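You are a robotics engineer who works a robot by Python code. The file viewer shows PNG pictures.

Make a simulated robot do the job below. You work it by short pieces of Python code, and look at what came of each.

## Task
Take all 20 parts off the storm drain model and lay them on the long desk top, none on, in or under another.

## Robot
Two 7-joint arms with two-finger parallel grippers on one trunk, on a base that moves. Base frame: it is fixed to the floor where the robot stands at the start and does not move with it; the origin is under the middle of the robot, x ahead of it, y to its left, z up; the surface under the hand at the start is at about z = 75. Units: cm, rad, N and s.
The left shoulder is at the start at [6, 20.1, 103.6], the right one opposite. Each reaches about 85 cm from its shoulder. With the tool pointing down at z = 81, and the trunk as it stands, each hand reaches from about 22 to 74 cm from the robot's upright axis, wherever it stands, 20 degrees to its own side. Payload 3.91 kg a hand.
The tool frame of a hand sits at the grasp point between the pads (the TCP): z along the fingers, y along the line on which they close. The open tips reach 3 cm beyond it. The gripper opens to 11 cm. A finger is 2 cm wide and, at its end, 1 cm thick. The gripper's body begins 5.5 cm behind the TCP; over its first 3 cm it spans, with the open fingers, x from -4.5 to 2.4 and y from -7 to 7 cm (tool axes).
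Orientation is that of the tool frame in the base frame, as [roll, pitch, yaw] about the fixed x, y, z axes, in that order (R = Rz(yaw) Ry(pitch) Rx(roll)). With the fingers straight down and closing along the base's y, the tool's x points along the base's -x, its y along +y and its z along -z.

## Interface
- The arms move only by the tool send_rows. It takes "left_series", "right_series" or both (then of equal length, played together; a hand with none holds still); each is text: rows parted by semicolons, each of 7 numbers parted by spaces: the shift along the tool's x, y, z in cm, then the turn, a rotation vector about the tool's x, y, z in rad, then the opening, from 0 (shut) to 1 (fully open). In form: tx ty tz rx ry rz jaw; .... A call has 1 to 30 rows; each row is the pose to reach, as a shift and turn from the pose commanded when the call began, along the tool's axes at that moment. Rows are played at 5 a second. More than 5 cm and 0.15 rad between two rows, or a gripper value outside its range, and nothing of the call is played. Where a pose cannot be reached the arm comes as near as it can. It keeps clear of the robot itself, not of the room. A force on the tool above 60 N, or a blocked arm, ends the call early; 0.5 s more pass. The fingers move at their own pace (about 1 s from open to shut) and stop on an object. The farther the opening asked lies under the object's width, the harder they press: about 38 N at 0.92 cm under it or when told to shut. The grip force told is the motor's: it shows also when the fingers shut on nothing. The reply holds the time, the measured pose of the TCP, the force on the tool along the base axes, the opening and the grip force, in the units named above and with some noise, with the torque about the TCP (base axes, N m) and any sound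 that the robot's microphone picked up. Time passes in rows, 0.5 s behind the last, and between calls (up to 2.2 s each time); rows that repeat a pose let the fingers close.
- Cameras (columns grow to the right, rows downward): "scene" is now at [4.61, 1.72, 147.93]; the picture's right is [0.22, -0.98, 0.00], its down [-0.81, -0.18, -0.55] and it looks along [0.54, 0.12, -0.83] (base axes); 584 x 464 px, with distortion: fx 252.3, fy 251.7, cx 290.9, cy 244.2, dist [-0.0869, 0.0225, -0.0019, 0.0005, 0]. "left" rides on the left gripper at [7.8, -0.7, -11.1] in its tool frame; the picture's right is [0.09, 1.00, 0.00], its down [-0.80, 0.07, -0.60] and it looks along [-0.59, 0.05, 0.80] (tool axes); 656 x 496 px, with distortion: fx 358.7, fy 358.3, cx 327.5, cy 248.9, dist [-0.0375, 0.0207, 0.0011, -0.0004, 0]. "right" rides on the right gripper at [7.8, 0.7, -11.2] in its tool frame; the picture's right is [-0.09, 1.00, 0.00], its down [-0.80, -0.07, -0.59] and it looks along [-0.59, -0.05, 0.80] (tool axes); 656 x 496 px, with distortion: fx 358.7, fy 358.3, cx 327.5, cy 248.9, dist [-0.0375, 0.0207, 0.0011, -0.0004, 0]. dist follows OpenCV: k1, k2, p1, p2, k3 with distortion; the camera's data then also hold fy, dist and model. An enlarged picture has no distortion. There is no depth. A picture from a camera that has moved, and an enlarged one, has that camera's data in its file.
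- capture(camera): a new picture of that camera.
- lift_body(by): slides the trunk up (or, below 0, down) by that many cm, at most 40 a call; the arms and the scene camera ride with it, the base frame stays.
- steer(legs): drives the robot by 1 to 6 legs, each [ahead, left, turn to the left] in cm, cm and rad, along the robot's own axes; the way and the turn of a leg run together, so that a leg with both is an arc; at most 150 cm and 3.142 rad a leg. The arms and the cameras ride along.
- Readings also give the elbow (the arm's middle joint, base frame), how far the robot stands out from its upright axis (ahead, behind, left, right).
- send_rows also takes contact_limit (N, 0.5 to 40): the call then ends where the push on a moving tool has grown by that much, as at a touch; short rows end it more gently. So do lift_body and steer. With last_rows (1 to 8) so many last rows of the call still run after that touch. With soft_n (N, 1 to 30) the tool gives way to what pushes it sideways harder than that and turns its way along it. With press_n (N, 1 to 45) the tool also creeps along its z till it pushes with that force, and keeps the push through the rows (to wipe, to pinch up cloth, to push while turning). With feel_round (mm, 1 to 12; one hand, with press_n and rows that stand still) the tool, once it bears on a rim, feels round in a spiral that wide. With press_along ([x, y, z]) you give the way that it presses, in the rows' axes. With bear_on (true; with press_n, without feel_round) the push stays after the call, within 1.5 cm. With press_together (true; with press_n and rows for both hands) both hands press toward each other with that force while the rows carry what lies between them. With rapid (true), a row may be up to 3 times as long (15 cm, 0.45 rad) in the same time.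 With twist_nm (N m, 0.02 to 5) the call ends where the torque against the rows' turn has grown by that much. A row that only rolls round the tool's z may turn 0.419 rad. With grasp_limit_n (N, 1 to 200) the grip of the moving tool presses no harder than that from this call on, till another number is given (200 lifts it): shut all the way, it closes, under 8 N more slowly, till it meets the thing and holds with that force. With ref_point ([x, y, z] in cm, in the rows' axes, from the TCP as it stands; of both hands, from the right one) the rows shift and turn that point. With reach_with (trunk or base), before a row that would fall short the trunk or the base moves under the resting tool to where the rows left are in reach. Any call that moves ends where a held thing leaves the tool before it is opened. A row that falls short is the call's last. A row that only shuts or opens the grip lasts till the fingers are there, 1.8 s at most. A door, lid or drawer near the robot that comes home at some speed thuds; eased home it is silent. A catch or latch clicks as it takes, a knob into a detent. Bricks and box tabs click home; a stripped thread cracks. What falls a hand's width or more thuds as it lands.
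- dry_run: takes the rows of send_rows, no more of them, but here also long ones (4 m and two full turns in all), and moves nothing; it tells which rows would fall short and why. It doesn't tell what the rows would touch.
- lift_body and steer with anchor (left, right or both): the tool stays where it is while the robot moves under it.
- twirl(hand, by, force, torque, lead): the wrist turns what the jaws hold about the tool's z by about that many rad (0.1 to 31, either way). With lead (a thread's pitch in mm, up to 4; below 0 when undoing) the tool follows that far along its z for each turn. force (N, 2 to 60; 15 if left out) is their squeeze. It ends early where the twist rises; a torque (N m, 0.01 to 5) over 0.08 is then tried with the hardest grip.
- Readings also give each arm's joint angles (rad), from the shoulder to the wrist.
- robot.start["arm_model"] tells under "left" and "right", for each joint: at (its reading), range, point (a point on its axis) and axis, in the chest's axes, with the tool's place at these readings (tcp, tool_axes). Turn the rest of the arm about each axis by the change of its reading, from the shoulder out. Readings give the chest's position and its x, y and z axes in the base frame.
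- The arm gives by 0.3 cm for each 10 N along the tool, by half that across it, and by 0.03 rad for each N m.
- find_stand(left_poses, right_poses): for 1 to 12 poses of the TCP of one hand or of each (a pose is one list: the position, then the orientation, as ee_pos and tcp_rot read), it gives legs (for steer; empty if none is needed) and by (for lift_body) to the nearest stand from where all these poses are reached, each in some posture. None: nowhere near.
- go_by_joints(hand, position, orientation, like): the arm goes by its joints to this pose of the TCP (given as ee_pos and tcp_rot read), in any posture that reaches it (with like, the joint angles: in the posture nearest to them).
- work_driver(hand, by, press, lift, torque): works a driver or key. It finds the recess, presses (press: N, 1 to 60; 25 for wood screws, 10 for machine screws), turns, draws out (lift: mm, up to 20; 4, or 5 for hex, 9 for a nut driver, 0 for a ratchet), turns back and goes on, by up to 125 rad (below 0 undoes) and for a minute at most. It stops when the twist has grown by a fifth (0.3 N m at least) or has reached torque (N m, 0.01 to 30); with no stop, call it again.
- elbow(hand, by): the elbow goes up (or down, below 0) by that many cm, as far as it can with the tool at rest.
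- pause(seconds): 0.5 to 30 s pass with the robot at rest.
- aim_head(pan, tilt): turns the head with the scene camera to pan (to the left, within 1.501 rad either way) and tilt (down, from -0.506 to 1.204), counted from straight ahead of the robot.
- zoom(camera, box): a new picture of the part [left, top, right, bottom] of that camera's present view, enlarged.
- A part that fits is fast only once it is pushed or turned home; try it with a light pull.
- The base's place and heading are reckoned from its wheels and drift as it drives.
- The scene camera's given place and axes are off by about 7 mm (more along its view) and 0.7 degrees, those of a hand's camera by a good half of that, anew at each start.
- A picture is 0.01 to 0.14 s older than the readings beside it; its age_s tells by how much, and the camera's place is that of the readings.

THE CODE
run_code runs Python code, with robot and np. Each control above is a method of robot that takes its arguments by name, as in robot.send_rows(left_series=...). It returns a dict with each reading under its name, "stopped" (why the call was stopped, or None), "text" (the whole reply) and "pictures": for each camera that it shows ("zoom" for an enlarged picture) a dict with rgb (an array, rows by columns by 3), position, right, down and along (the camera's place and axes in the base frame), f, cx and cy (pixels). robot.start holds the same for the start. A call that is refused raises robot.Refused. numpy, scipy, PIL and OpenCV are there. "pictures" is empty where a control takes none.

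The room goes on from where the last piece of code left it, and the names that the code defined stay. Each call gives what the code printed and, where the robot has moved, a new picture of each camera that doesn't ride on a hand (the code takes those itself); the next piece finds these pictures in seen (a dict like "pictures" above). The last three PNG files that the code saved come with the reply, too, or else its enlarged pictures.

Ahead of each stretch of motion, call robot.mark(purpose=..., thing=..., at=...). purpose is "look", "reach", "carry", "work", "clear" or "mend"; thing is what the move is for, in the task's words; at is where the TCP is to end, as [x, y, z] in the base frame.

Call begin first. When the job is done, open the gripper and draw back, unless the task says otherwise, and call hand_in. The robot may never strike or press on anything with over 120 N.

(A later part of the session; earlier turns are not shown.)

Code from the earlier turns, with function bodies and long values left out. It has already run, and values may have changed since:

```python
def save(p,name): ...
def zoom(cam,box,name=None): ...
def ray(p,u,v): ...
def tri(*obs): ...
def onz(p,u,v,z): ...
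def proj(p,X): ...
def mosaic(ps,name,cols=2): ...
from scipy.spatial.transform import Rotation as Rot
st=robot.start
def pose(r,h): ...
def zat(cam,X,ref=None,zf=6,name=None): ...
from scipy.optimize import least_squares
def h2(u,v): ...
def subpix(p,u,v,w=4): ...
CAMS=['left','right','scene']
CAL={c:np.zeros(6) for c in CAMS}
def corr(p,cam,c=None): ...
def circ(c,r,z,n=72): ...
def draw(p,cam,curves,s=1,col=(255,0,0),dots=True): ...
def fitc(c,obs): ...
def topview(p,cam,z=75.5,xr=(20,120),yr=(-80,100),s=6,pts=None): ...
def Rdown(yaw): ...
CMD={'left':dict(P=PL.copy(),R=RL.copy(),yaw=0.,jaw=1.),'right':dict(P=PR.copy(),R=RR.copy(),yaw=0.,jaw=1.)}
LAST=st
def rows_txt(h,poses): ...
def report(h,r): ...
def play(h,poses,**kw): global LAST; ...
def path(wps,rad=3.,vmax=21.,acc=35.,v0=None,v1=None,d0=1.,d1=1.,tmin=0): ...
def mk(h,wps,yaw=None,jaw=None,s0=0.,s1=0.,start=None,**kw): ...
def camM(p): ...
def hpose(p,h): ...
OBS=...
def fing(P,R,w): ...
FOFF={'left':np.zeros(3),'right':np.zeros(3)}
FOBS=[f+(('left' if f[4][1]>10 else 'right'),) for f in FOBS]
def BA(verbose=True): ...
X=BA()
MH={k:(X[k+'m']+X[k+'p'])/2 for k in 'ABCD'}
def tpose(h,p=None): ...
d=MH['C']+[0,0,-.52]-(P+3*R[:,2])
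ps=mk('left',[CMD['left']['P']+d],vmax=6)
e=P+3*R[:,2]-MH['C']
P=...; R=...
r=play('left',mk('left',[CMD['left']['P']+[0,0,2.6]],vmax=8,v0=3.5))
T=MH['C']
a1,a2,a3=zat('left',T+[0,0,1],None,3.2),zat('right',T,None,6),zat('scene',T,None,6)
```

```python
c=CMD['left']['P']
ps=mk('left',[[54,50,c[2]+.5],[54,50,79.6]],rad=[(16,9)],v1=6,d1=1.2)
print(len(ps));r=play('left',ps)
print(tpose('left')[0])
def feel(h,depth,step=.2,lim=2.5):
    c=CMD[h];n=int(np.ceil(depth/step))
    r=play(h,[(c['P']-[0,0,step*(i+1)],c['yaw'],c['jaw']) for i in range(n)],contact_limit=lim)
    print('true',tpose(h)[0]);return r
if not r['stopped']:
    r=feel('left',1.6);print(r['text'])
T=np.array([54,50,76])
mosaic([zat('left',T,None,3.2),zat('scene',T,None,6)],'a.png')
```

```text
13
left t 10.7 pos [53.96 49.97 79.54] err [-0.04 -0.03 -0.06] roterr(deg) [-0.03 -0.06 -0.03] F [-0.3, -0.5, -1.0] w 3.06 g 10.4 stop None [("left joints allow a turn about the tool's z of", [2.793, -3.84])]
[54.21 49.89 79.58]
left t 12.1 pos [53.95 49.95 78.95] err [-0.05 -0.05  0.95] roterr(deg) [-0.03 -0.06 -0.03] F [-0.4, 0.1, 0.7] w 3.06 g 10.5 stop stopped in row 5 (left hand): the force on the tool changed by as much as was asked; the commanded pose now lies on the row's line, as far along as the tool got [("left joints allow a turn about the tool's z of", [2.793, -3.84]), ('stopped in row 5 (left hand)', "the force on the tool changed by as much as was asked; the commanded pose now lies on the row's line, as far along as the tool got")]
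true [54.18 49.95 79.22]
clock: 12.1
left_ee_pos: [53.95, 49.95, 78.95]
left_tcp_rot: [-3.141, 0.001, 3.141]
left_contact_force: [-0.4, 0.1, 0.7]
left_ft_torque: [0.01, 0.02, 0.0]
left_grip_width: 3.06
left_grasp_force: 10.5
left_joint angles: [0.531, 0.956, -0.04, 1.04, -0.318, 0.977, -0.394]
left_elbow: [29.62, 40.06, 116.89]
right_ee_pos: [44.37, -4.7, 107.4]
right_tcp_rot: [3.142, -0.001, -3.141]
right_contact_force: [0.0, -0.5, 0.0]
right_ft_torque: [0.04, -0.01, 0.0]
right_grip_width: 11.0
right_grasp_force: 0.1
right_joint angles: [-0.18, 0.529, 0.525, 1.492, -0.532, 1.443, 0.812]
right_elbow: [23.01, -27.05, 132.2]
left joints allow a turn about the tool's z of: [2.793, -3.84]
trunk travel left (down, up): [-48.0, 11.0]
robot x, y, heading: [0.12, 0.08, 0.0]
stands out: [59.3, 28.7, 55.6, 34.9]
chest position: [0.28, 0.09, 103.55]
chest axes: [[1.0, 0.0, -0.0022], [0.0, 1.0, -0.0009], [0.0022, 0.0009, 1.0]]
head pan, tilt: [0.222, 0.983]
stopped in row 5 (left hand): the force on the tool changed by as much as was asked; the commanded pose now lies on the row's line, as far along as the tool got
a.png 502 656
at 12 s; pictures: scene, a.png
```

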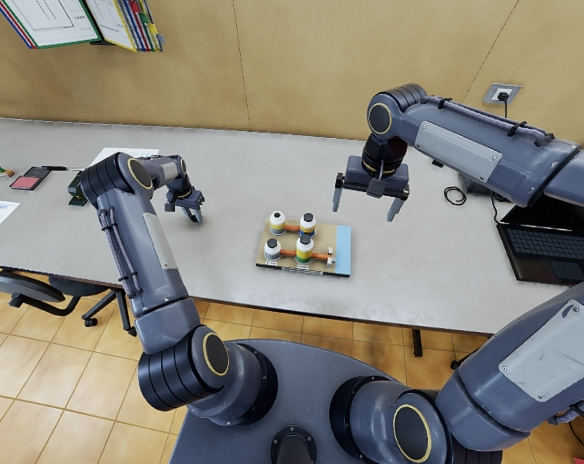

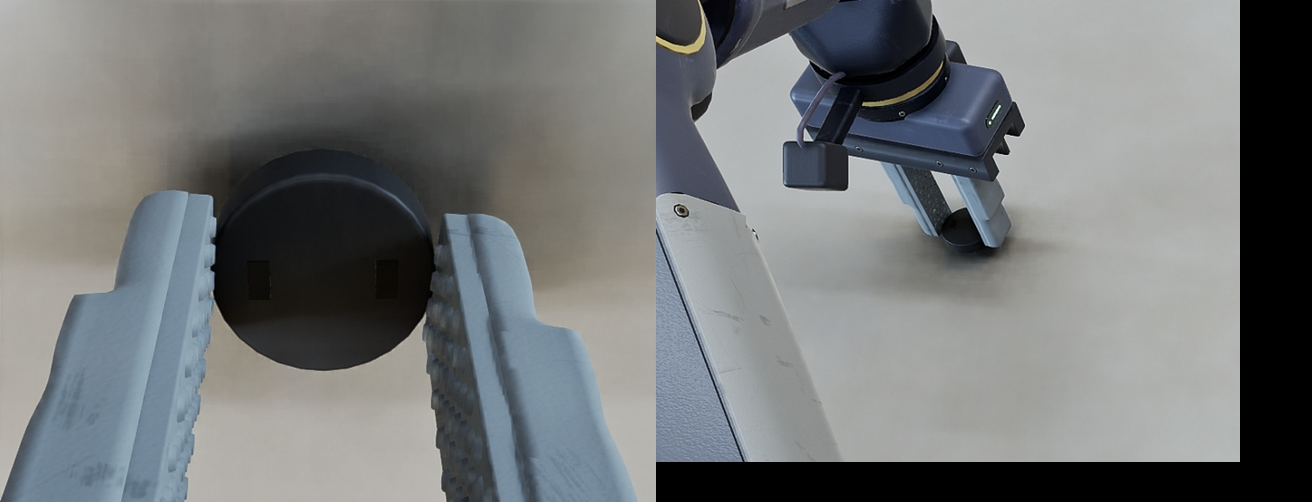

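```python
BIAS={'left':np.array([.15,-.03,.12]),'right':np.array([0.,0,.1])}
def fl(v): return [round(float(x),2) for x in v]
def release(h,thing,w):
    c=CMD[h];robot.mark(purpose='clear',thing=thing,at=fl(c['P']))
    return play(h,[(c['P'],c['yaw'],w/11)])
def tiperr(h,tip):
    P,R=tpose(h);return P+3*R[:,2]-tip
def reach(h,thing,tip,w,zc,yaw=0.,up=3.,down=2.5):
    tgt=np.array(tip)+[0,0,3]-BIAS[h];c=CMD[h]['P']
    robot.mark(purpose='reach',thing=thing,at=fl(tgt))
    L=np.linalg.norm((tgt-c)[:2])
    ps=mk(h,[[c[0],c[1],zc],[tgt[0],tgt[1],zc],tgt],yaw=yaw,jaw=w/11,s0=up,s1=down+1,rad=[(max(zc-c[2]-up,.5),L/2),(L/2,max(zc-tgt[2]-down,.5))],v1=6,d1=1.5)
    r=play(h,ps)
    e=tiperr(h,tip);print(len(ps),'rows; tip err',e,'true-read',tpose(h)[0]-pose(r,h)[0]);return r,e
def grip(h,tip,w,f=12,tol=(.35,.2,.12)):
    e=tiperr(h,tip);c=CMD[h];ps=[];P=c['P']
    if np.any(np.abs(c['R'].T@e)>tol):
        P=P-e;ps=[(P,c['yaw'],c['jaw'])];print('corrected by',-e)
    r=play(h,ps+[(P,c['yaw'],max(w-1,0)/11)],grasp_limit_n=f)
    print('tip err',tiperr(h,tip));return r
def views(h,T,name='a.png',extra=[]):
    o='right' if h=='left' else 'left'
    mosaic([zat(h,T,None,2.6),zat('scene',T,None,6)]+extra,name)
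release('left','lid of the far left manhole',5)
tip=MH['A']-[0,0,.5]
r,e=reach('left','lid of the near left manhole',tip,5,zc=91.5)
views('left',MH['A'],extra=[zat('right',MH['A'],None,5),zat('scene',[54,50,76],None,6)])
```

```text
left t 13.1 pos [54.07 50.13 79.06] err [0.12 0.18 0.11] roterr(deg) [-0.03  0.06 -0.03] F [-0.2, 0.4, 0.3] w 5.07 g 0.0 stop None [('left_mean force', [0.09, -0.17, 0.38]), ('right_mean force', [-0.07, -0.2, -0.04]), ("left joints allow a turn about the tool's z of", [2.793, -3.84])]
left t 16.4 pos [45.45 17.66 86.29] err [ 0.05 -0.04  0.17] roterr(deg) [0.09 0.06 0.09] F [-0.5, -0.3, -0.4] w 5.07 g 0.0 stop None [("left joints allow a turn about the tool's z of", [3.84, -3.84])]
15 rows; tip err [0.05 0.06 0.18] true-read [0.15 0.07 0.13]
a.png 502 656
at 16 s; pictures: scene, a.png
```

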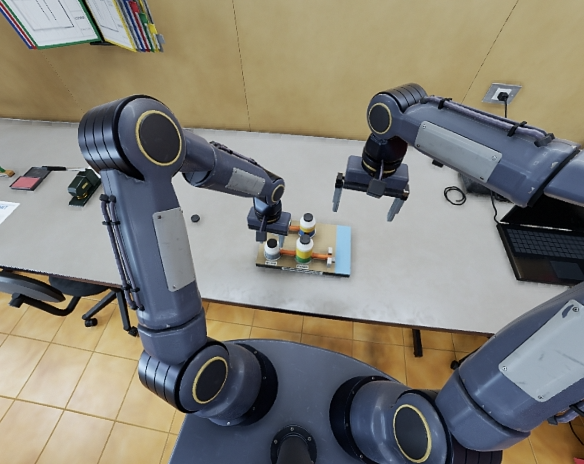

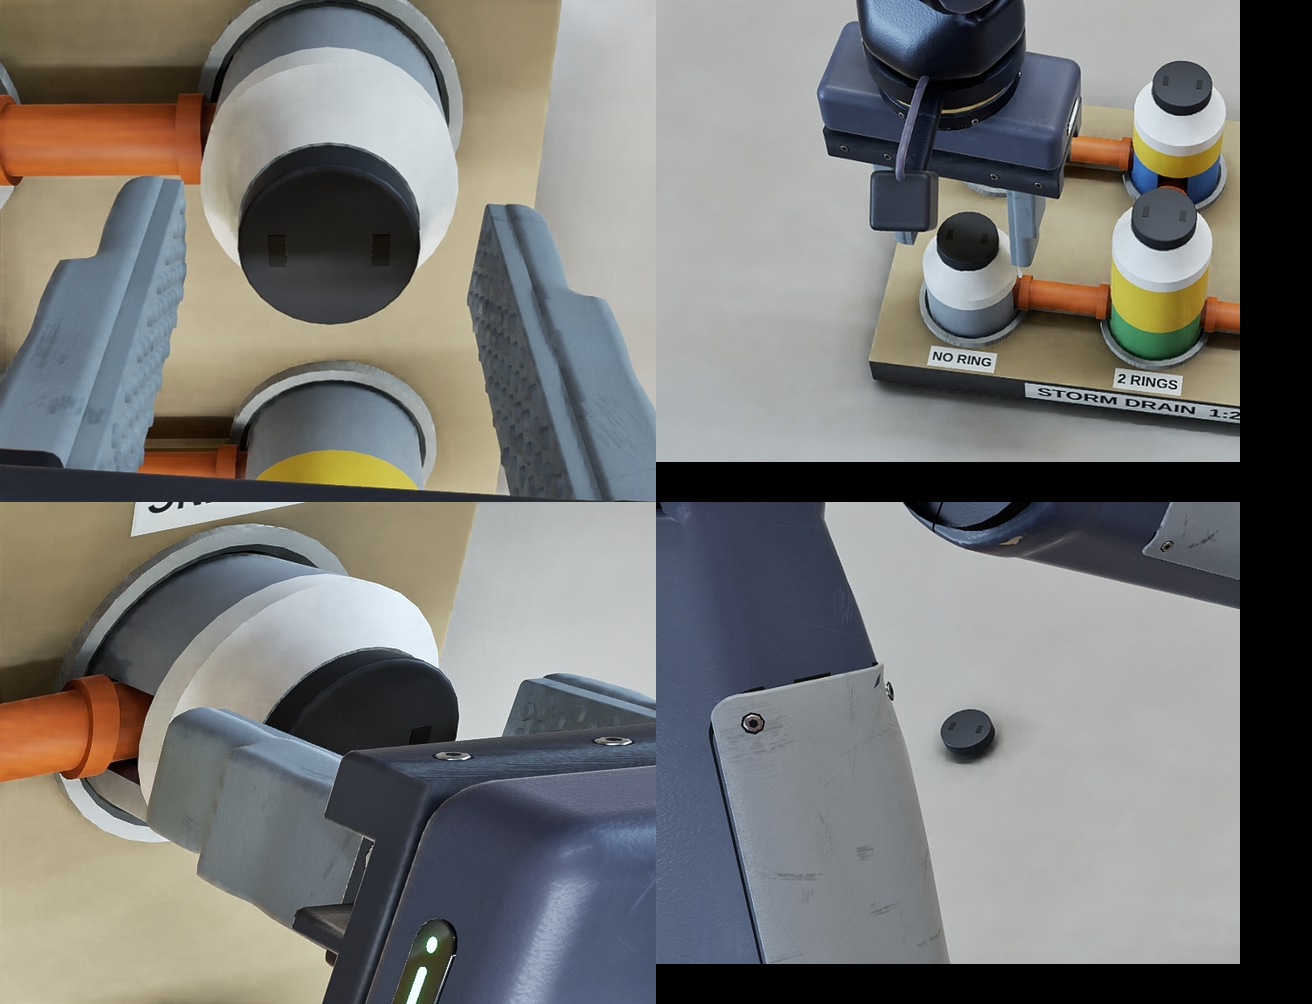

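```python
CMD['left']['P']=CMD['left']['P']+[.07,.03,.14]
def carry(h,thing,xy,zend,zc,yaw=None,up=2.,down=2.5):
    c=CMD[h]['P'];tgt=np.array([xy[0],xy[1],zend]);L=np.linalg.norm((tgt-c)[:2])
    robot.mark(purpose='carry',thing=thing,at=fl(tgt-[0,0,.4]))
    ps=mk(h,[[c[0],c[1],zc],[xy[0],xy[1],zc],tgt],yaw=yaw,s0=up+.5,s1=down,rad=[(max(zc-c[2]-up,.5),min(L/2,7)),(L/2,max(zc-zend-down,.5))],v0=4.5,d0=1.,v1=6,d1=1.2)
    r=play(h,ps);print(len(ps),'rows; true',tpose(h)[0]);return r
def release(h,thing,w):
    c=CMD[h];robot.mark(purpose='clear',thing=thing,at=fl(c['P']));was=LAST['stopped']
    r=play(h,[(c['P'],c['yaw'],w/11)])
    if was: CMD[h]['P']=pose(r,h)[0]*[.5,.5,1]+np.r_[c['P'][:2]*.5,0]
    return r
def report(h,r):
    P,R=pose(r,h)
    print(h,'t',r['clock'],'pos',P,'err',P-CMD[h]['P'],'rot',np.degrees(Rot.from_matrix(R@CMD[h]['R'].T).as_rotvec()),'F',r[h+'_contact_force'],'w',r[h+'_grip_width'],'g',r[h+'_grasp_force'],'stop',(r['stopped'] or '')[:75],[ (k,r[k]) for k in r if k not in st and not any(s in k for s in ('pictures','allow','stopped in','mean force'))])
r=grip('left',tip,3.2)
assert 2.9<r['left_grip_width']<3.25
r=carry('left','lid of the near left manhole',(46,50),79.45,zc=90.5)
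assert not r['stopped']
r=feel('left',1.2)
assert r['stopped']
a1=zat('left',[46,50,76],None,2.6)
release('left','lid of the near left manhole',5)
tip=MH['C']-[0,0,2.92]
r,e=reach('left','cone of the far left manhole',tip,6.8,zc=91.5,down=3)
views('left',tip,extra=[zat('right',tip,None,5),a1])
```

```text
corrected by [-0.05 -0.06 -0.18]
left t 19.3 pos [45.32 17.66 86.02] err [-0.09 -0.01 -0.06] rot [-0.03 -0.06  0.09] F [-0.2, 0.1, 0.9] w 3.06 g 10.4 stop  []
tip err [ 0.01  0.01 -0.07]
left t 23.4 pos [46.05 50.07 79.57] err [0.05 0.07 0.12] rot [-0.03 -0.06  0.09] F [0.0, 0.4, -0.4] w 3.06 g 10.5 stop  []
15 rows; true [46.09 50.11 79.52]
left t 24.9 pos [46.   50.12 79.01] err [0.   0.12 0.76] rot [-0.03 -0.06  0.09] F [-0.7, 0.4, 0.8] w 3.06 g 9.7 stop stopped in row 5 (left hand): the force on the tool changed by as much as w []
true [46.08 49.96 79.21]
left t 25.6 pos [45.98 50.17 78.99] err [-0.02  0.05 -0.02] rot [-0.03  0.06  0.09] F [0.6, 0.8, 0.4] w 4.98 g 0.1 stop  []
left t 29.0 pos [55.35 18.31 85.63] err [-0.03 -0.3  -0.12] rot [ 0.15 -0.06  0.21] F [1.0, 0.3, 0.3] w 6.76 g 0.0 stop  []
15 rows; tip err [ 0.04 -0.25 -0.15] true-read [0.21 0.02 0.09]
a.png 502 656
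at 29 s; pictures: scene, a.png
```

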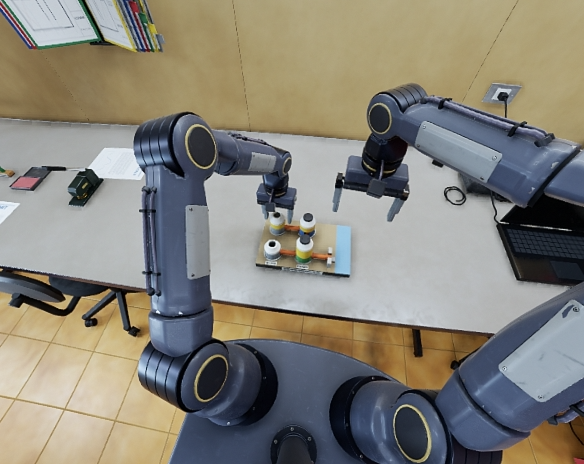

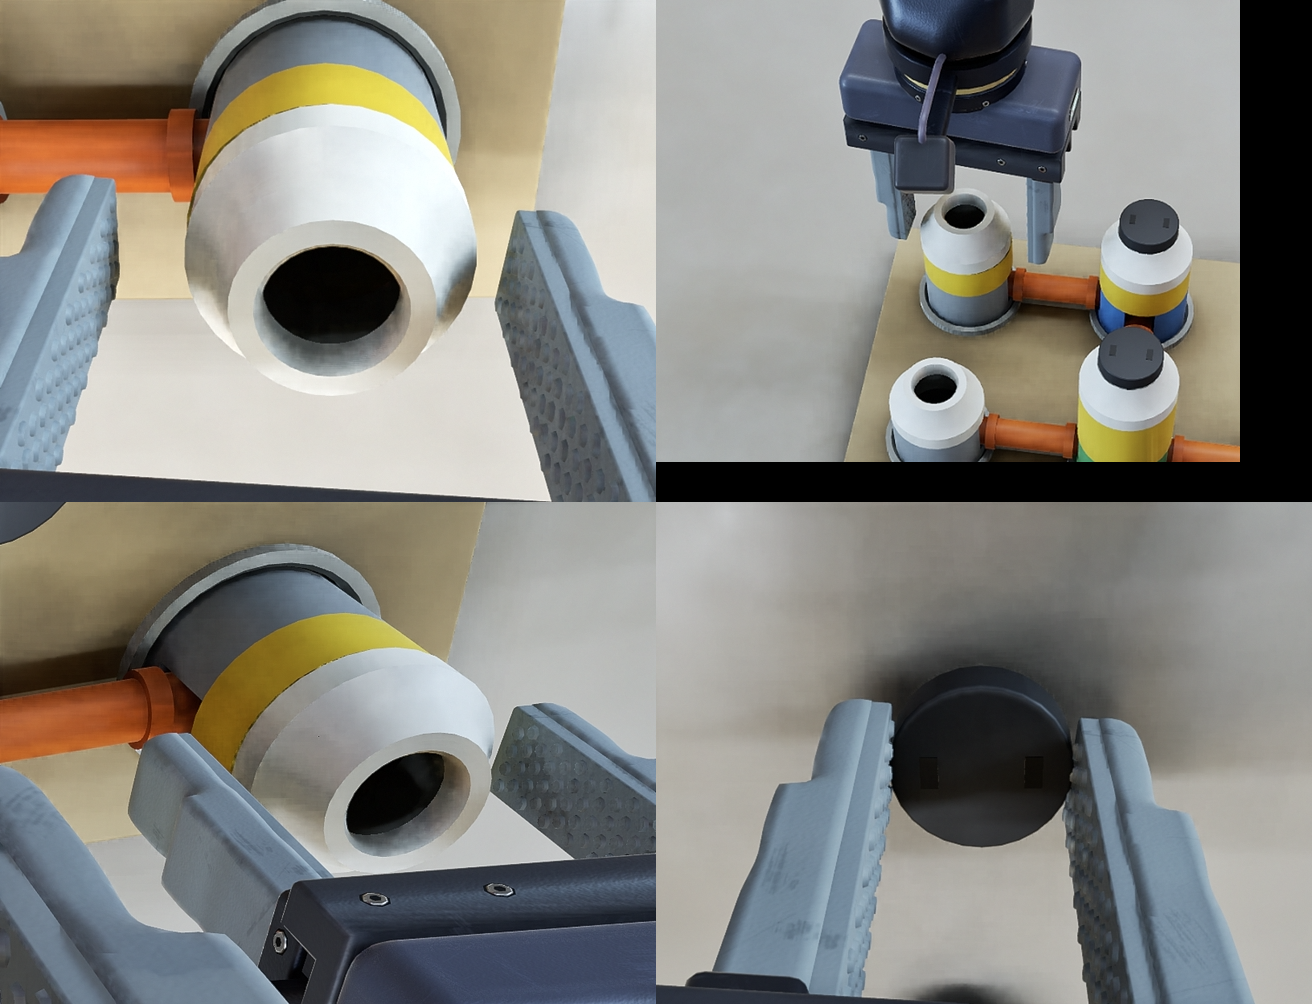

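```python
CMD['left']['P']=CMD['left']['P']+[0,-.145,-.05]
def feel(h,depth,step=.2,lim=2.5):
    c=CMD[h];n=int(np.ceil(depth/step-1e-6));P0=c['P'].copy()
    r=play(h,[(P0-[0,0,step*(i+1)],c['yaw'],c['jaw']) for i in range(n)],contact_limit=lim)
    CMD[h]['P'][:2]=P0[:2]
    print('true',tpose(h)[0]);return r
def release(h,thing,w):
    c=CMD[h];robot.mark(purpose='clear',thing=thing,at=fl(c['P']));was=LAST['stopped']
    r=play(h,[(c['P'],c['yaw'],w/11)])
    if was: CMD[h]['P'][2]=(pose(r,h)[0][2]+c['P'][2])/2
    return r
r=grip('left',tip,5)
assert 4.7<r['left_grip_width']<5.05
a0=zat('left',tip,None,2.6)
r=carry('left','cone of the far left manhole',(55,41),80.0,zc=90.5)
a1=zat('left',[55,41,77],None,2.6)
mosaic([a0,a1,zat('scene',[55,41,77],None,6),zat('right',tip,None,5)],'a.png')
```

```text
corrected by [-0.04  0.25  0.15]
left t 31.5 pos [55.27 18.66 85.79] err [-0.07 -0.05 -0.07] rot [ 0.15 -0.06  0.21] F [0.5, -1.0, 1.1] w 4.92 g 10.6 stop  []
tip err [-0.12  0.2   0.11]
left t 34.4 pos [54.98 41.17 79.92] err [-0.02  0.17 -0.08] rot [ 0.15 -0.06  0.21] F [-0.3, 0.6, -0.8] w 4.92 g 10.6 stop  []
12 rows; true [55.18 41.18 80.17]
a.png 502 656
at 34 s; pictures: scene, a.png
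```

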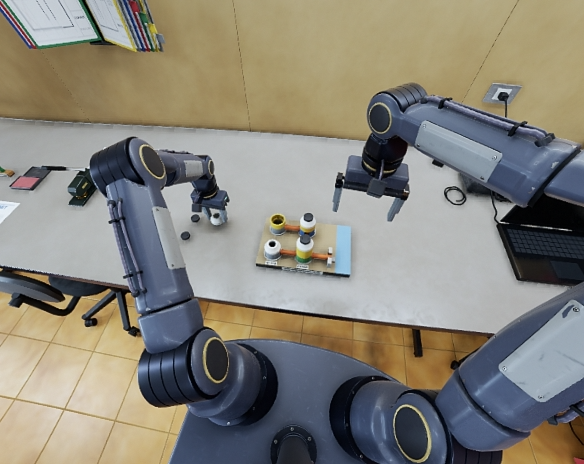

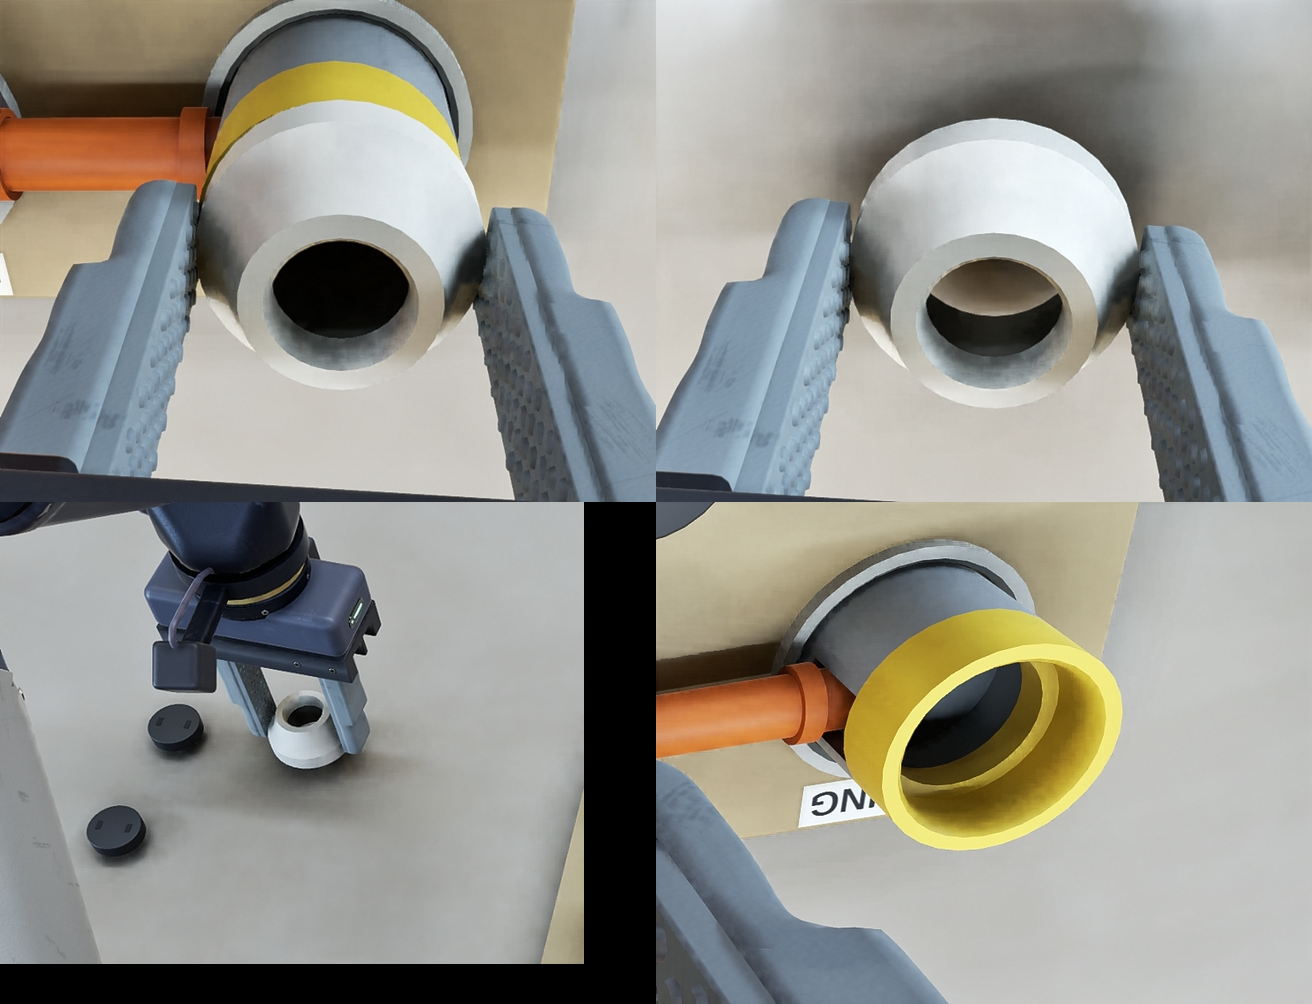

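```python
def tiperr(h,tip,v=False):
    P,R=tpose(h);e1=P+3*R[:,2]-tip
    P2,R2=pose(LAST,h);e2=P2+BIAS[h]+3*R2[:,2]-tip
    e3=CMD[h]['P']+BIAS[h]-[0,0,3]-tip
    if v: print(e1,e2,e3)
    return .4*e1+.35*e2+.25*e3
def grip(h,tip,w,f=12,tol=(.4,.25,.15)):
    e=tiperr(h,tip,True);c=CMD[h];ps=[];P=c['P']
    if np.any(np.abs(c['R'].T@e)>tol):
        P=P-e;ps=[(P,c['yaw'],c['jaw'])];print('corrected by',-e)
    r=play(h,ps+[(P,c['yaw'],max(w-1,0)/11)],grasp_limit_n=f)
    print('tip err',tiperr(h,tip,True));return r
BIAS['left']=np.array([.14,-.02,.13])
r=feel('left',1.8)
assert r['stopped']
release('left','cone of the far left manhole',6.8)
tip=MH['A']-[0,0,2.92]
r,e=reach('left','cone of the near left manhole',tip,6.8,zc=89,down=3,up=3.5)
views('left',tip,extra=[zat('right',tip,None,5),zat('scene',[50,45,77],None,6)])
```

```text
left t 36.3 pos [54.99 41.14 78.93] err [-0.01  0.14  0.73] rot [ 0.15 -0.06  0.21] F [-0.1, 0.5, 0.5] w 4.92 g 11.1 stop stopped in row 7 (left hand): the force on the tool changed by as much as w []
true [55.11 41.1  79.07]
left t 37.1 pos [54.98 41.12 78.91] err [-0.02  0.12 -0.02] rot [0.03 0.06 0.21] F [0.1, 0.3, 0.7] w 6.81 g 0.1 stop  []
left t 40.0 pos [45.3  17.75 83.65] err [-0.11  0.06 -0.04] rot [0.15 0.06 0.21] F [-0.1, 0.5, -0.4] w 6.81 g 0.1 stop  []
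13 rows; tip err [-0.08  0.01 -0.01] true-read [ 0.16 -0.13  0.18]
a.png 502 656
at 40 s; pictures: scene, a.png
```

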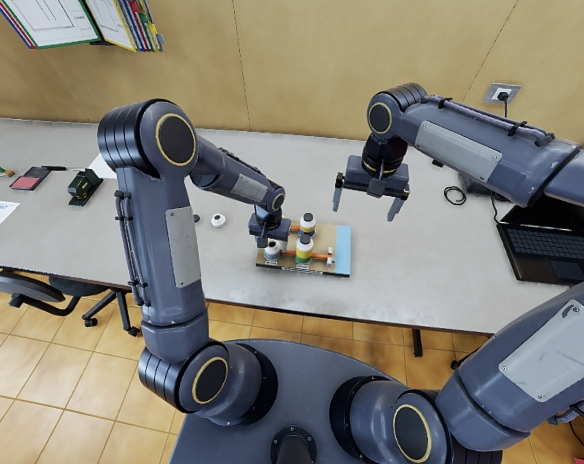

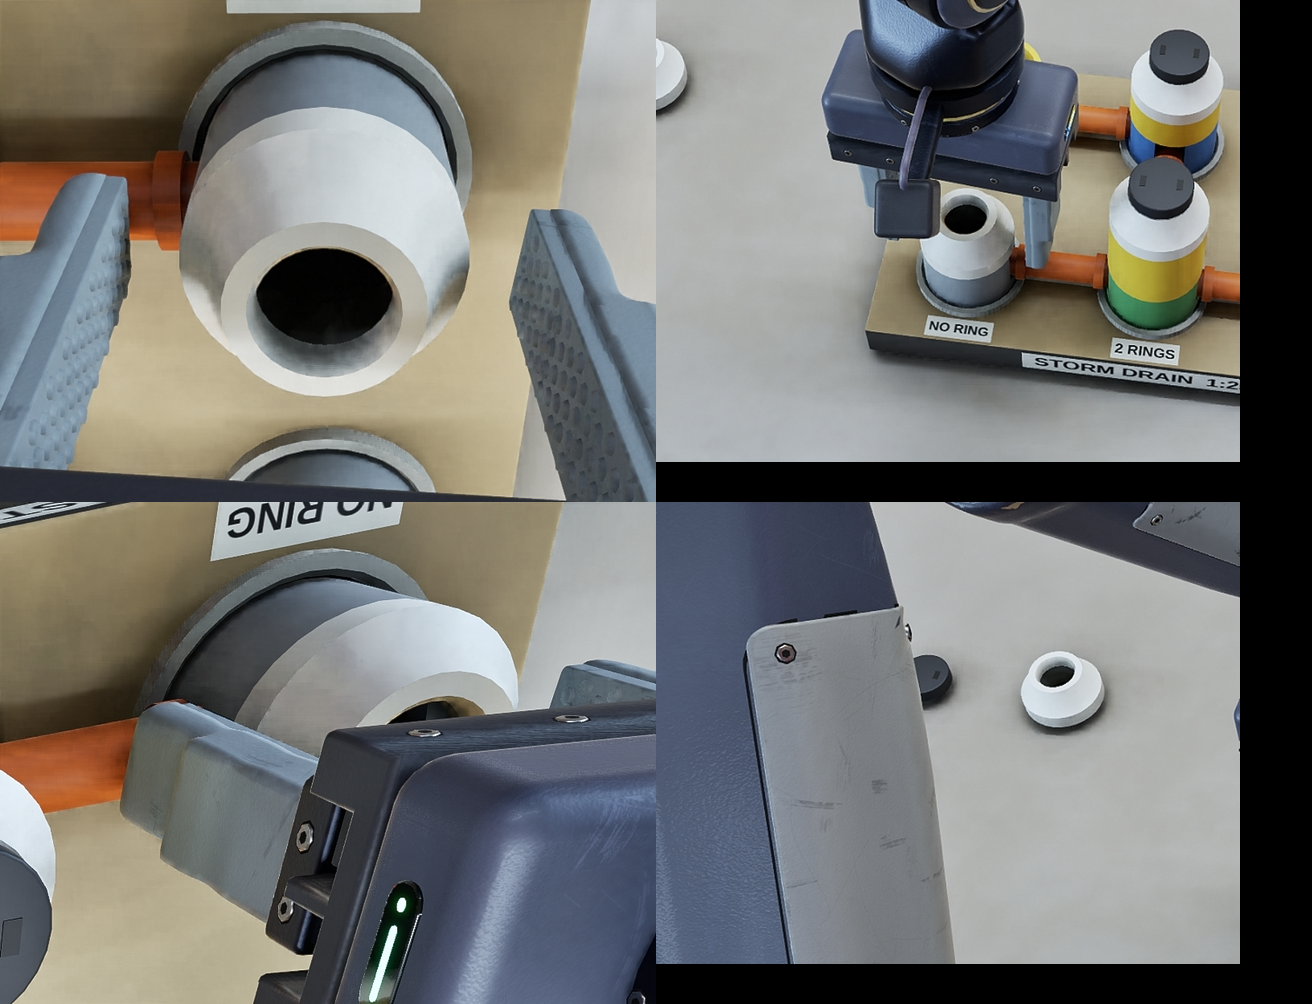

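```python
def carry(h,thing,xy,zend,zc,yaw=None,up=2.,down=2.5,final=True):
    c=CMD[h]['P'];tgt=np.array([xy[0],xy[1],zend]);L=np.linalg.norm((tgt-c)[:2])
    robot.mark(purpose='carry',thing=thing,at=fl(tgt-[0,0,0 if final else .6]))
    ps=mk(h,[[c[0],c[1],zc],[xy[0],xy[1],zc],tgt],yaw=yaw,s0=up+.5,s1=down,rad=[(max(zc-c[2]-up,.5),min(L/2,7)),(L/2,max(zc-zend-down,.5))],v0=4.5,d0=1.,v1=1.6 if final else 6,d1=.7 if final else 1.2)
    r=play(h,ps);print(len(ps),'rows; true',tpose(h)[0]);return r
r=grip('left',tip,5)
assert 4.7<r['left_grip_width']<5.05
r=carry('left','cone of the near left manhole',(46,41),78.93,zc=88.5)
assert not r['stopped'] and 4.7<r['left_grip_width']<5.05
a1=zat('left',[46,41,77],None,2.6)
release('left','cone of the near left manhole',6.8)
tip=MH['C']-[0,0,4.55]
r,e=reach('left','ring of the far left manhole',tip,6.8,zc=89,down=2.5,up=3.5)
views('left',tip,extra=[zat('right',MH['A']-[0,0,4],None,5),a1])
```

```text
[-0.09 -0.04  0.01] [-0.11  0.07 -0.04] [0. 0. 0.]
left t 42.1 pos [45.46 17.73 83.65] err [ 0.05  0.04 -0.04] rot [0.15 0.06 0.26] F [0.3, -0.3, 1.3] w 4.91 g 10.4 stop  []
[-0.09 -0.12 -0.08] [ 0.05  0.05 -0.04] [0. 0. 0.]
tip err [-0.02 -0.03 -0.05]
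left t 45.4 pos [45.91 40.99 78.96] err [-0.09 -0.01  0.03] rot [0.15 0.06 0.21] F [0.9, 0.2, -0.2] w 4.91 g 10.1 stop  []
14 rows; true [45.99 40.91 79.05]
left t 46.2 pos [45.91 41.02 78.96] err [-0.09  0.02  0.03] rot [0.03 0.06 0.21] F [-0.2, -0.4, -0.3] w 6.82 g 0.1 stop  []
left t 49.1 pos [55.3  18.71 83.99] err [-0.09  0.11 -0.12] rot [0.09 0.17 0.15] F [0.4, 0.5, -0.2] w 6.82 g 0.1 stop  []
12 rows; tip err [-0.05  0.06 -0.03] true-read [ 0.19 -0.08  0.28]
a.png 502 656
at 49 s; pictures: scene, a.png
```

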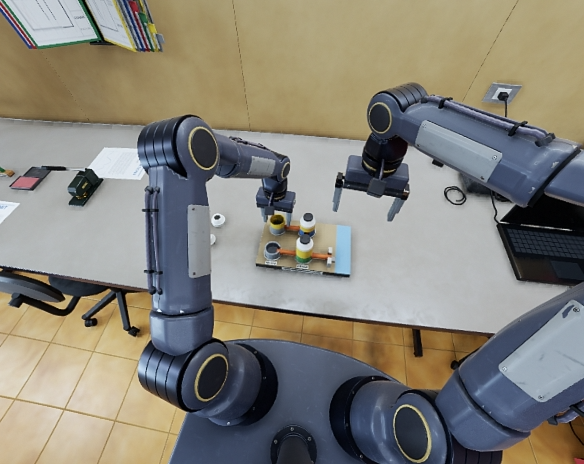

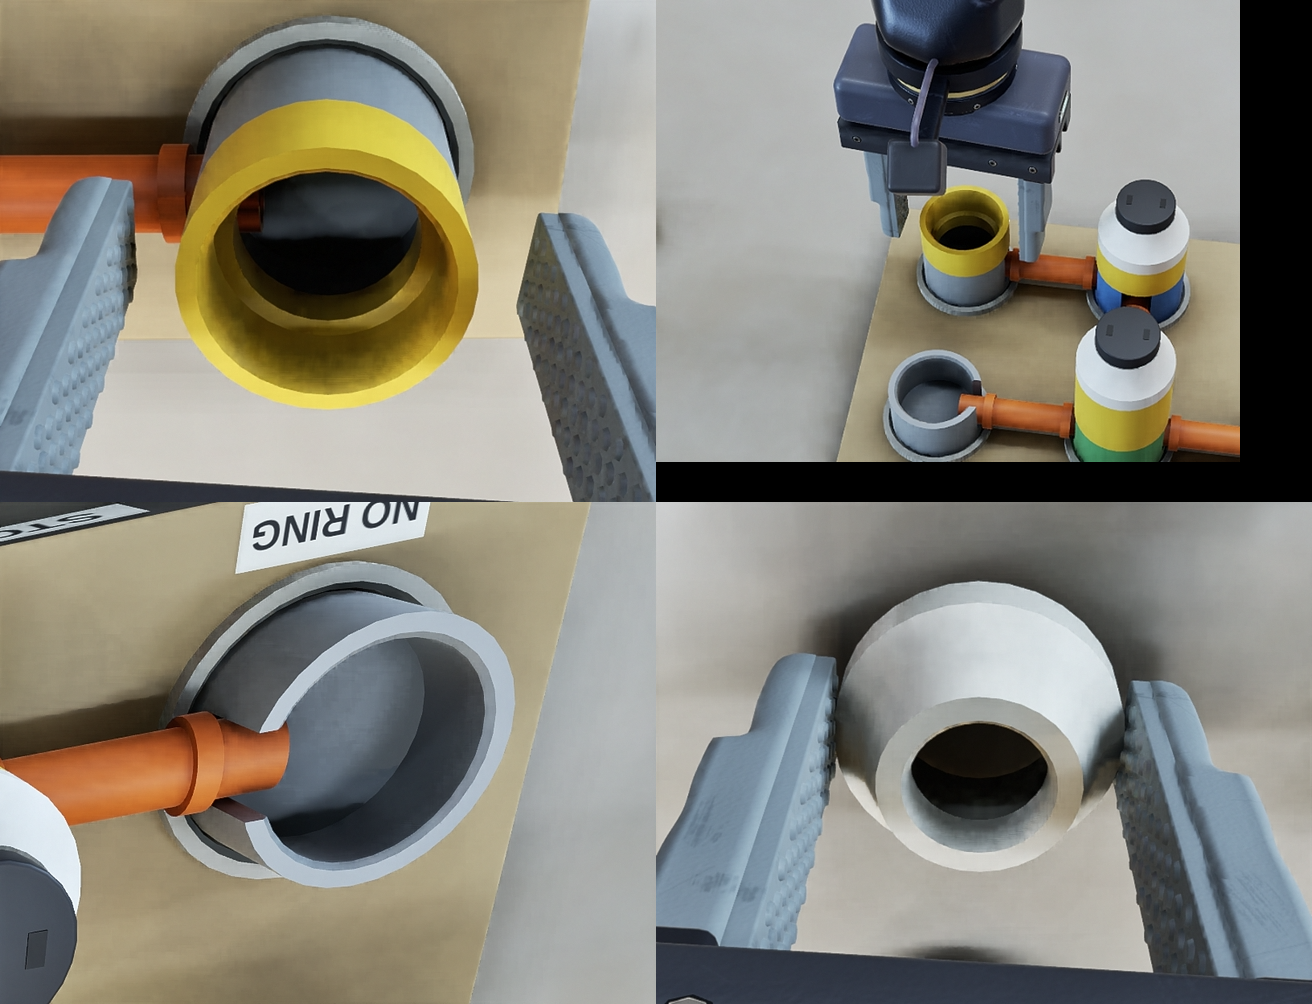

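```python
r=grip('left',tip,5)
assert 4.7<r['left_grip_width']<5.05
r=carry('left','ring of the far left manhole',(37.5,41),79.9,zc=89,final=False,down=3)
assert not r['stopped'] and 4.7<r['left_grip_width']<5.05
r=feel('left',1.6)
assert r['stopped']
a1=zat('left',[37.5,41,77],None,2.6)
release('left','ring of the far left manhole',6.8)
c=CMD['left']['P'];tgt=np.array([40,37,88.])
robot.mark(purpose='clear',thing='ring of the far left manhole',at=fl(tgt))
r=play('left',mk('left',[[c[0],c[1],87],tgt],yaw=-.45,jaw=4/11,s0=3,rad=[(4,3)]))
mosaic([a1,robot.capture(camera='left')['pictures']['left'],zat('right',[50,12,80],None,2.4),zat('scene',[50,20,77],None,3)],'a.png')
```

```text
[-0.05  0.06  0.03] [-0.1   0.11 -0.12] [0. 0. 0.]
left t 50.9 pos [55.27 18.61 83.95] err [-0.12  0.01 -0.16] rot [0.09 0.06 0.26] F [0.2, 0.7, 2.1] w 4.94 g 10.3 stop  []
[-0.18  0.23 -0.04] [-0.12  0.01 -0.16] [0. 0. 0.]
tip err [-0.11  0.1  -0.07]
left t 54.7 pos [37.47 41.   79.88] err [-0.03  0.   -0.02] rot [-0.03  0.06  0.15] F [-0.1, 0.1, -0.6] w 4.9 g 10.6 stop  []
13 rows; true [37.69 40.95 79.94]
left t 56.2 pos [37.49 41.09 79.2 ] err [-0.01  0.09  0.9 ] rot [-0.03  0.06  0.15] F [0.1, -0.4, -0.3] w 4.9 g 10.9 stop stopped in row 5 (left hand): the force on the tool changed by as much as w []
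true [37.6  40.94 79.4 ]
left t 57.0 pos [37.49 41.11 79.21] err [-0.01  0.11  0.01] rot [-0.09  0.11  0.15] F [-0.6, 0.2, -0.4] w 6.81 g 0.0 stop  []
left t 58.8 pos [39.9  36.85 88.13] err [-0.1  -0.15  0.13] rot [-0.02 -0.12 -0.15] F [-0.5, 1.2, 0.2] w 5.06 g 0.0 stop  []
a.png 502 656
at 59 s; pictures: scene, a.png
```

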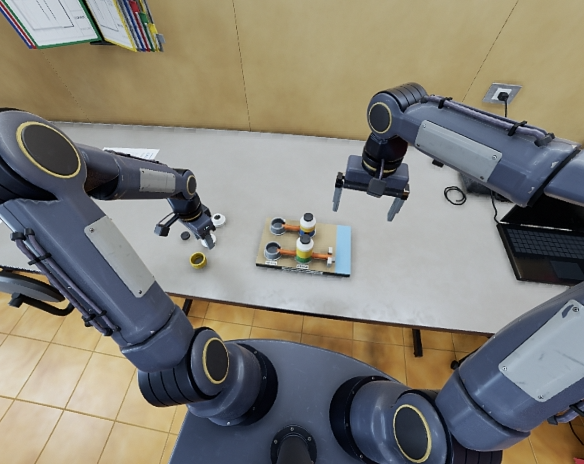

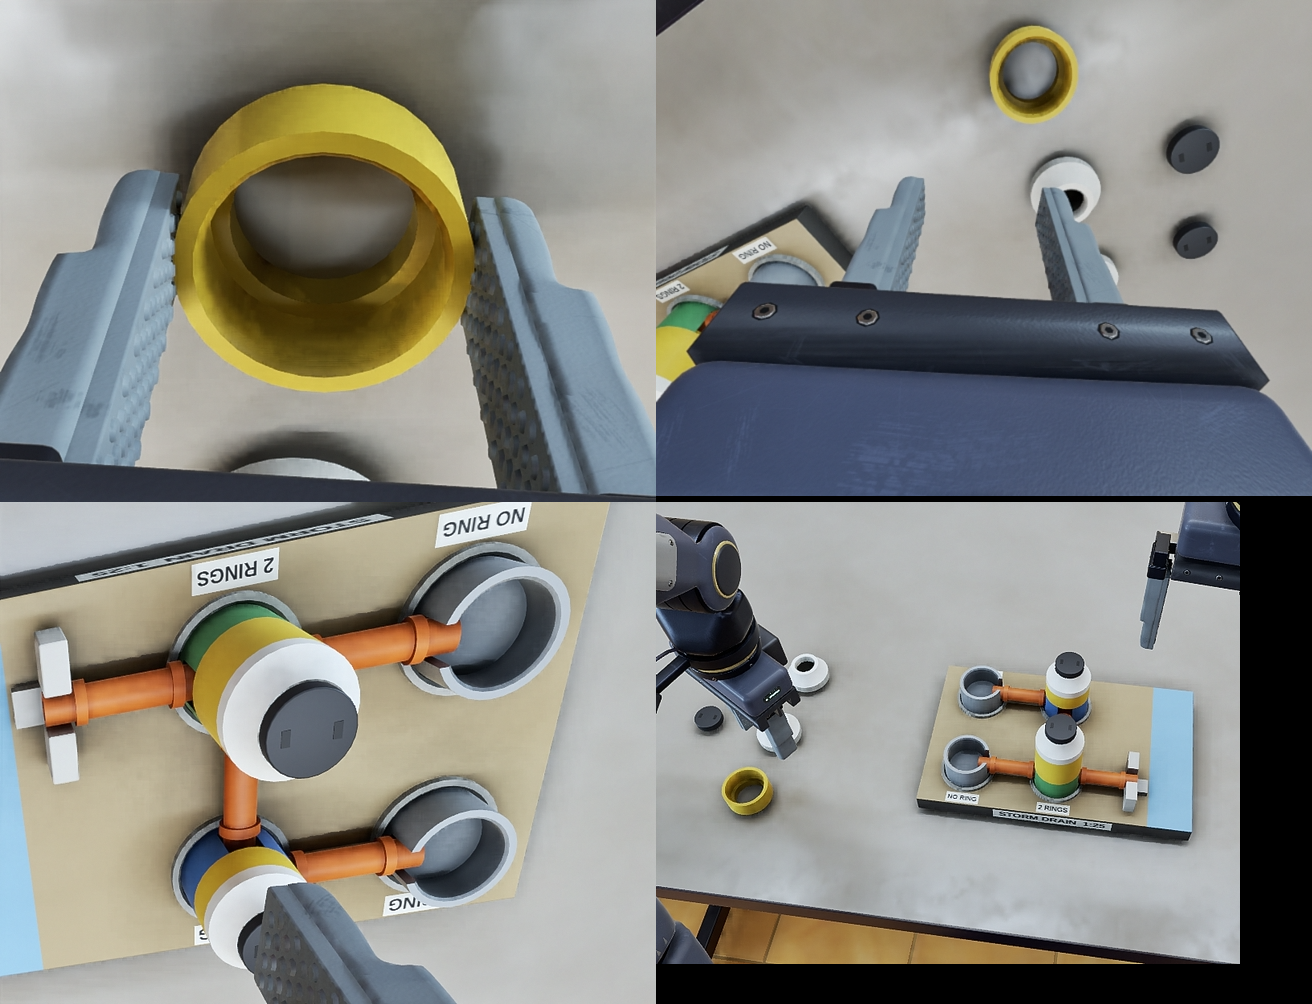

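```python
print(tpose('right')[0]-pose(LAST,'right')[0], tpose('right')[0]-CMD['right']['P'])
BIAS['right']=np.array([0.,-.08,.05])
tip=MH['B']-[0,0,.48];tgt=tip+[0,0,3]-BIAS['right']
robot.mark(purpose='reach',thing='lid of the near right manhole',at=fl(tgt))
ps=mk('right',[tgt+[0,0,7],tgt],jaw=5/11,rad=[(8,4)],v1=6,d1=1.5,s1=4)
r=play('right',ps);print(tiperr('right',tip,True))
R1p=robot.capture(camera='right')['pictures']['right']
Q1=zat('right',tip,R1p,3.2);Q2=zat('scene',tip,None,6);Q3=zat('right',[44,15,78],R1p,3.2)
P,R=tpose('right');T=MH['B']
mosaic([Q1,Q2,Q3,R1p],'a.png')
cur=[circ(T,1.58,T[2]-.06),circ(T,2.5,T[2]-2.33),circ(T,2.5,T[2]-3.18),circ(MH['A'],2.5,MH['A'][2]-3.18)]+fing(P,R,r['right_grip_width'])
mosaic([draw(Q1,'right',cur,dots=False),draw(Q2,'scene',cur,dots=False),draw(Q3,'right',cur,dots=False)],'b.png')
```

```text
[-0.09 -0.19  0.18] [-0.13 -0.07  0.08]
right t 62.2 pos [46.28  7.69 90.14] err [-0.19 -0.08 -0.06] rot [-0.21  0.   -0.09] F [0.2, 0.8, 1.1] w 4.96 g 0.1 stop  []
[-0.24 -0.05 -0.06] [-0.19 -0.09 -0.06] [0. 0. 0.]
[-0.16 -0.05 -0.05]
a.png 502 656
b.png 502 656
at 62 s; pictures: scene, a.png, b.png
```

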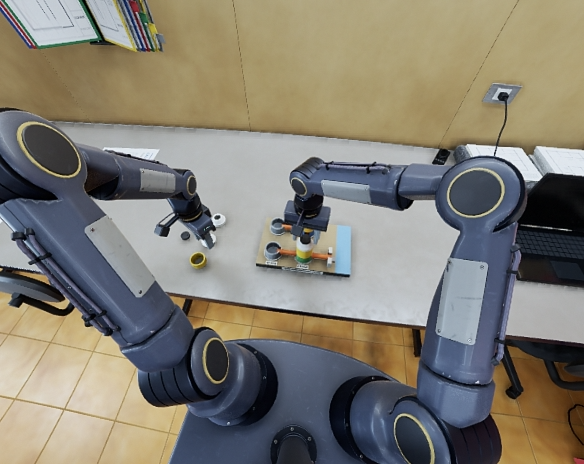

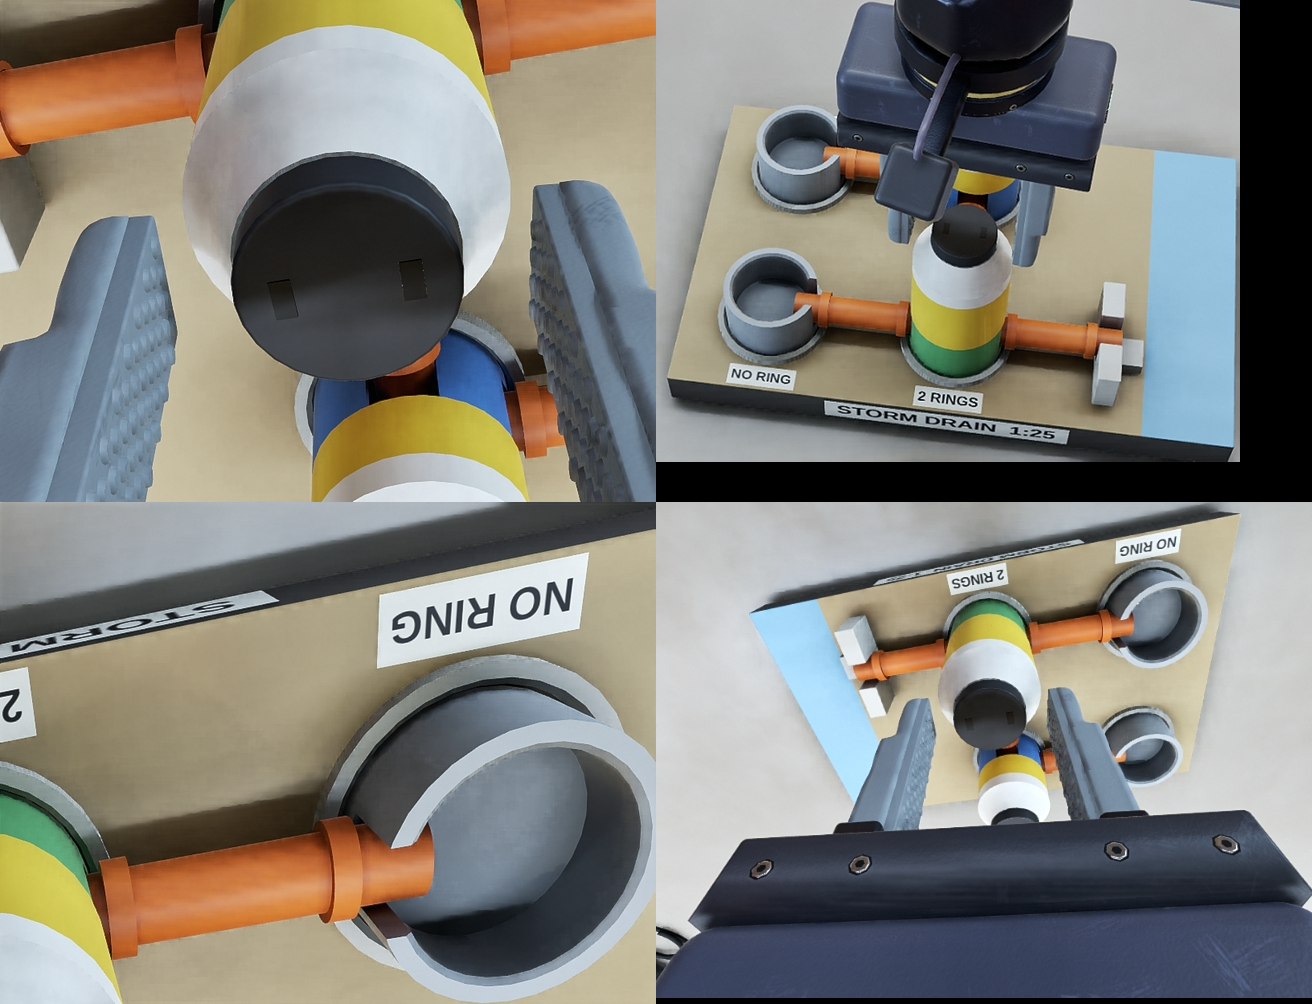

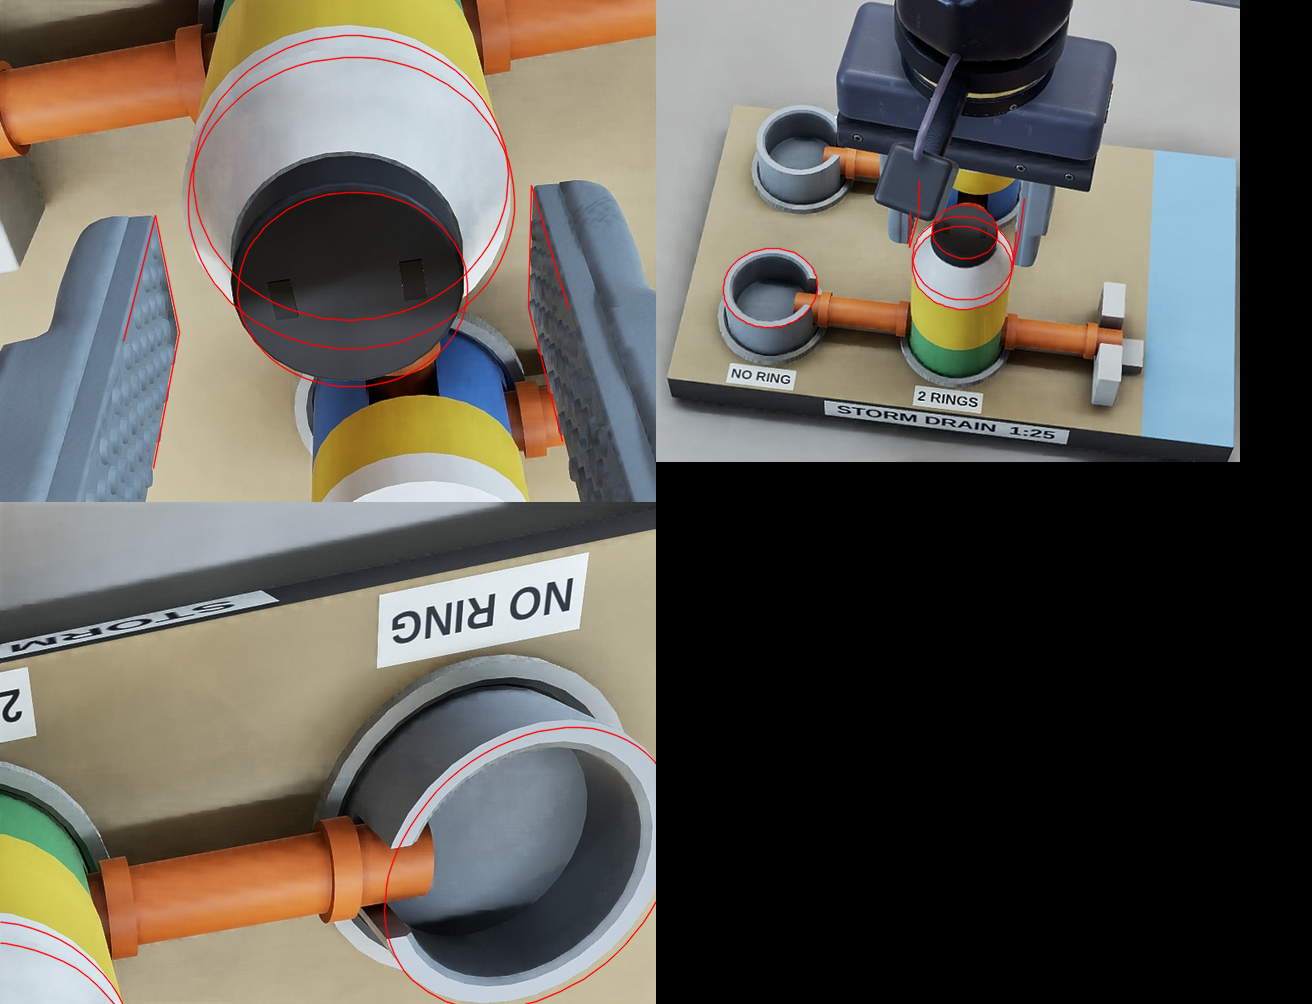

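```python
def pnp(h,obs):
    # true tip position from model points seen in this hand's pictures
    def f(x):
        r=[]
        for p,u,v,Xw,s in obs: r+=list((proj(corr(corr(p,h),h,x),Xw)[0]-[u,v])/s)
        return r+list(x[3:]/.004)+list(x[:3]/.3)
    s=least_squares(f,np.zeros(6));p=obs[0][0]
    q0=corr(p,h);q1=corr(q0,h,s.x);P,R=tpose(h,p)
    t=camM(q0).T@(P+3*R[:,2]-q0['position'])
    print('pnp res',s.fun)
    return q1['position']+camM(q1)@t
tp=pnp('right',[(Q1,283,299.5,X['Bm'],2),(Q1,413.5,280,X['Bp'],2),(Q3,590,50,X['bN_nl'],1.5),(Q3,579,126,X['bN_fl'],1.5),(Q3,379,93,X['bN_nr'],1.5),(Q3,377,166,X['bN_fr'],1.5),(Q3,27,165,X['b2_nl'],1.5),(Q3,36,233,X['b2_fl'],1.5),(R1p,585,11,X['b_nl'],1),(R1p,94,110,X['b_nr'],1),(R1p,163,97,X['b_nw'],1)])
print('tip rel lid top',tp-MH['B'])
```

```text
pnp res [ 0.09 -0.38 -0.42 -0.51 -0.67 -0.14  0.13  0.22  0.23 -0.28  0.12  0.07
  0.91 -0.07  0.45 -0.01  0.22  0.85 -0.19  1.55 -1.78  0.07 -1.01 -0.48
 -0.2   0.32  0.18 -0.18]
tip rel lid top [-0.17  0.01 -0.43]
at 62 s; pictures: none, as the robot has not moved
```

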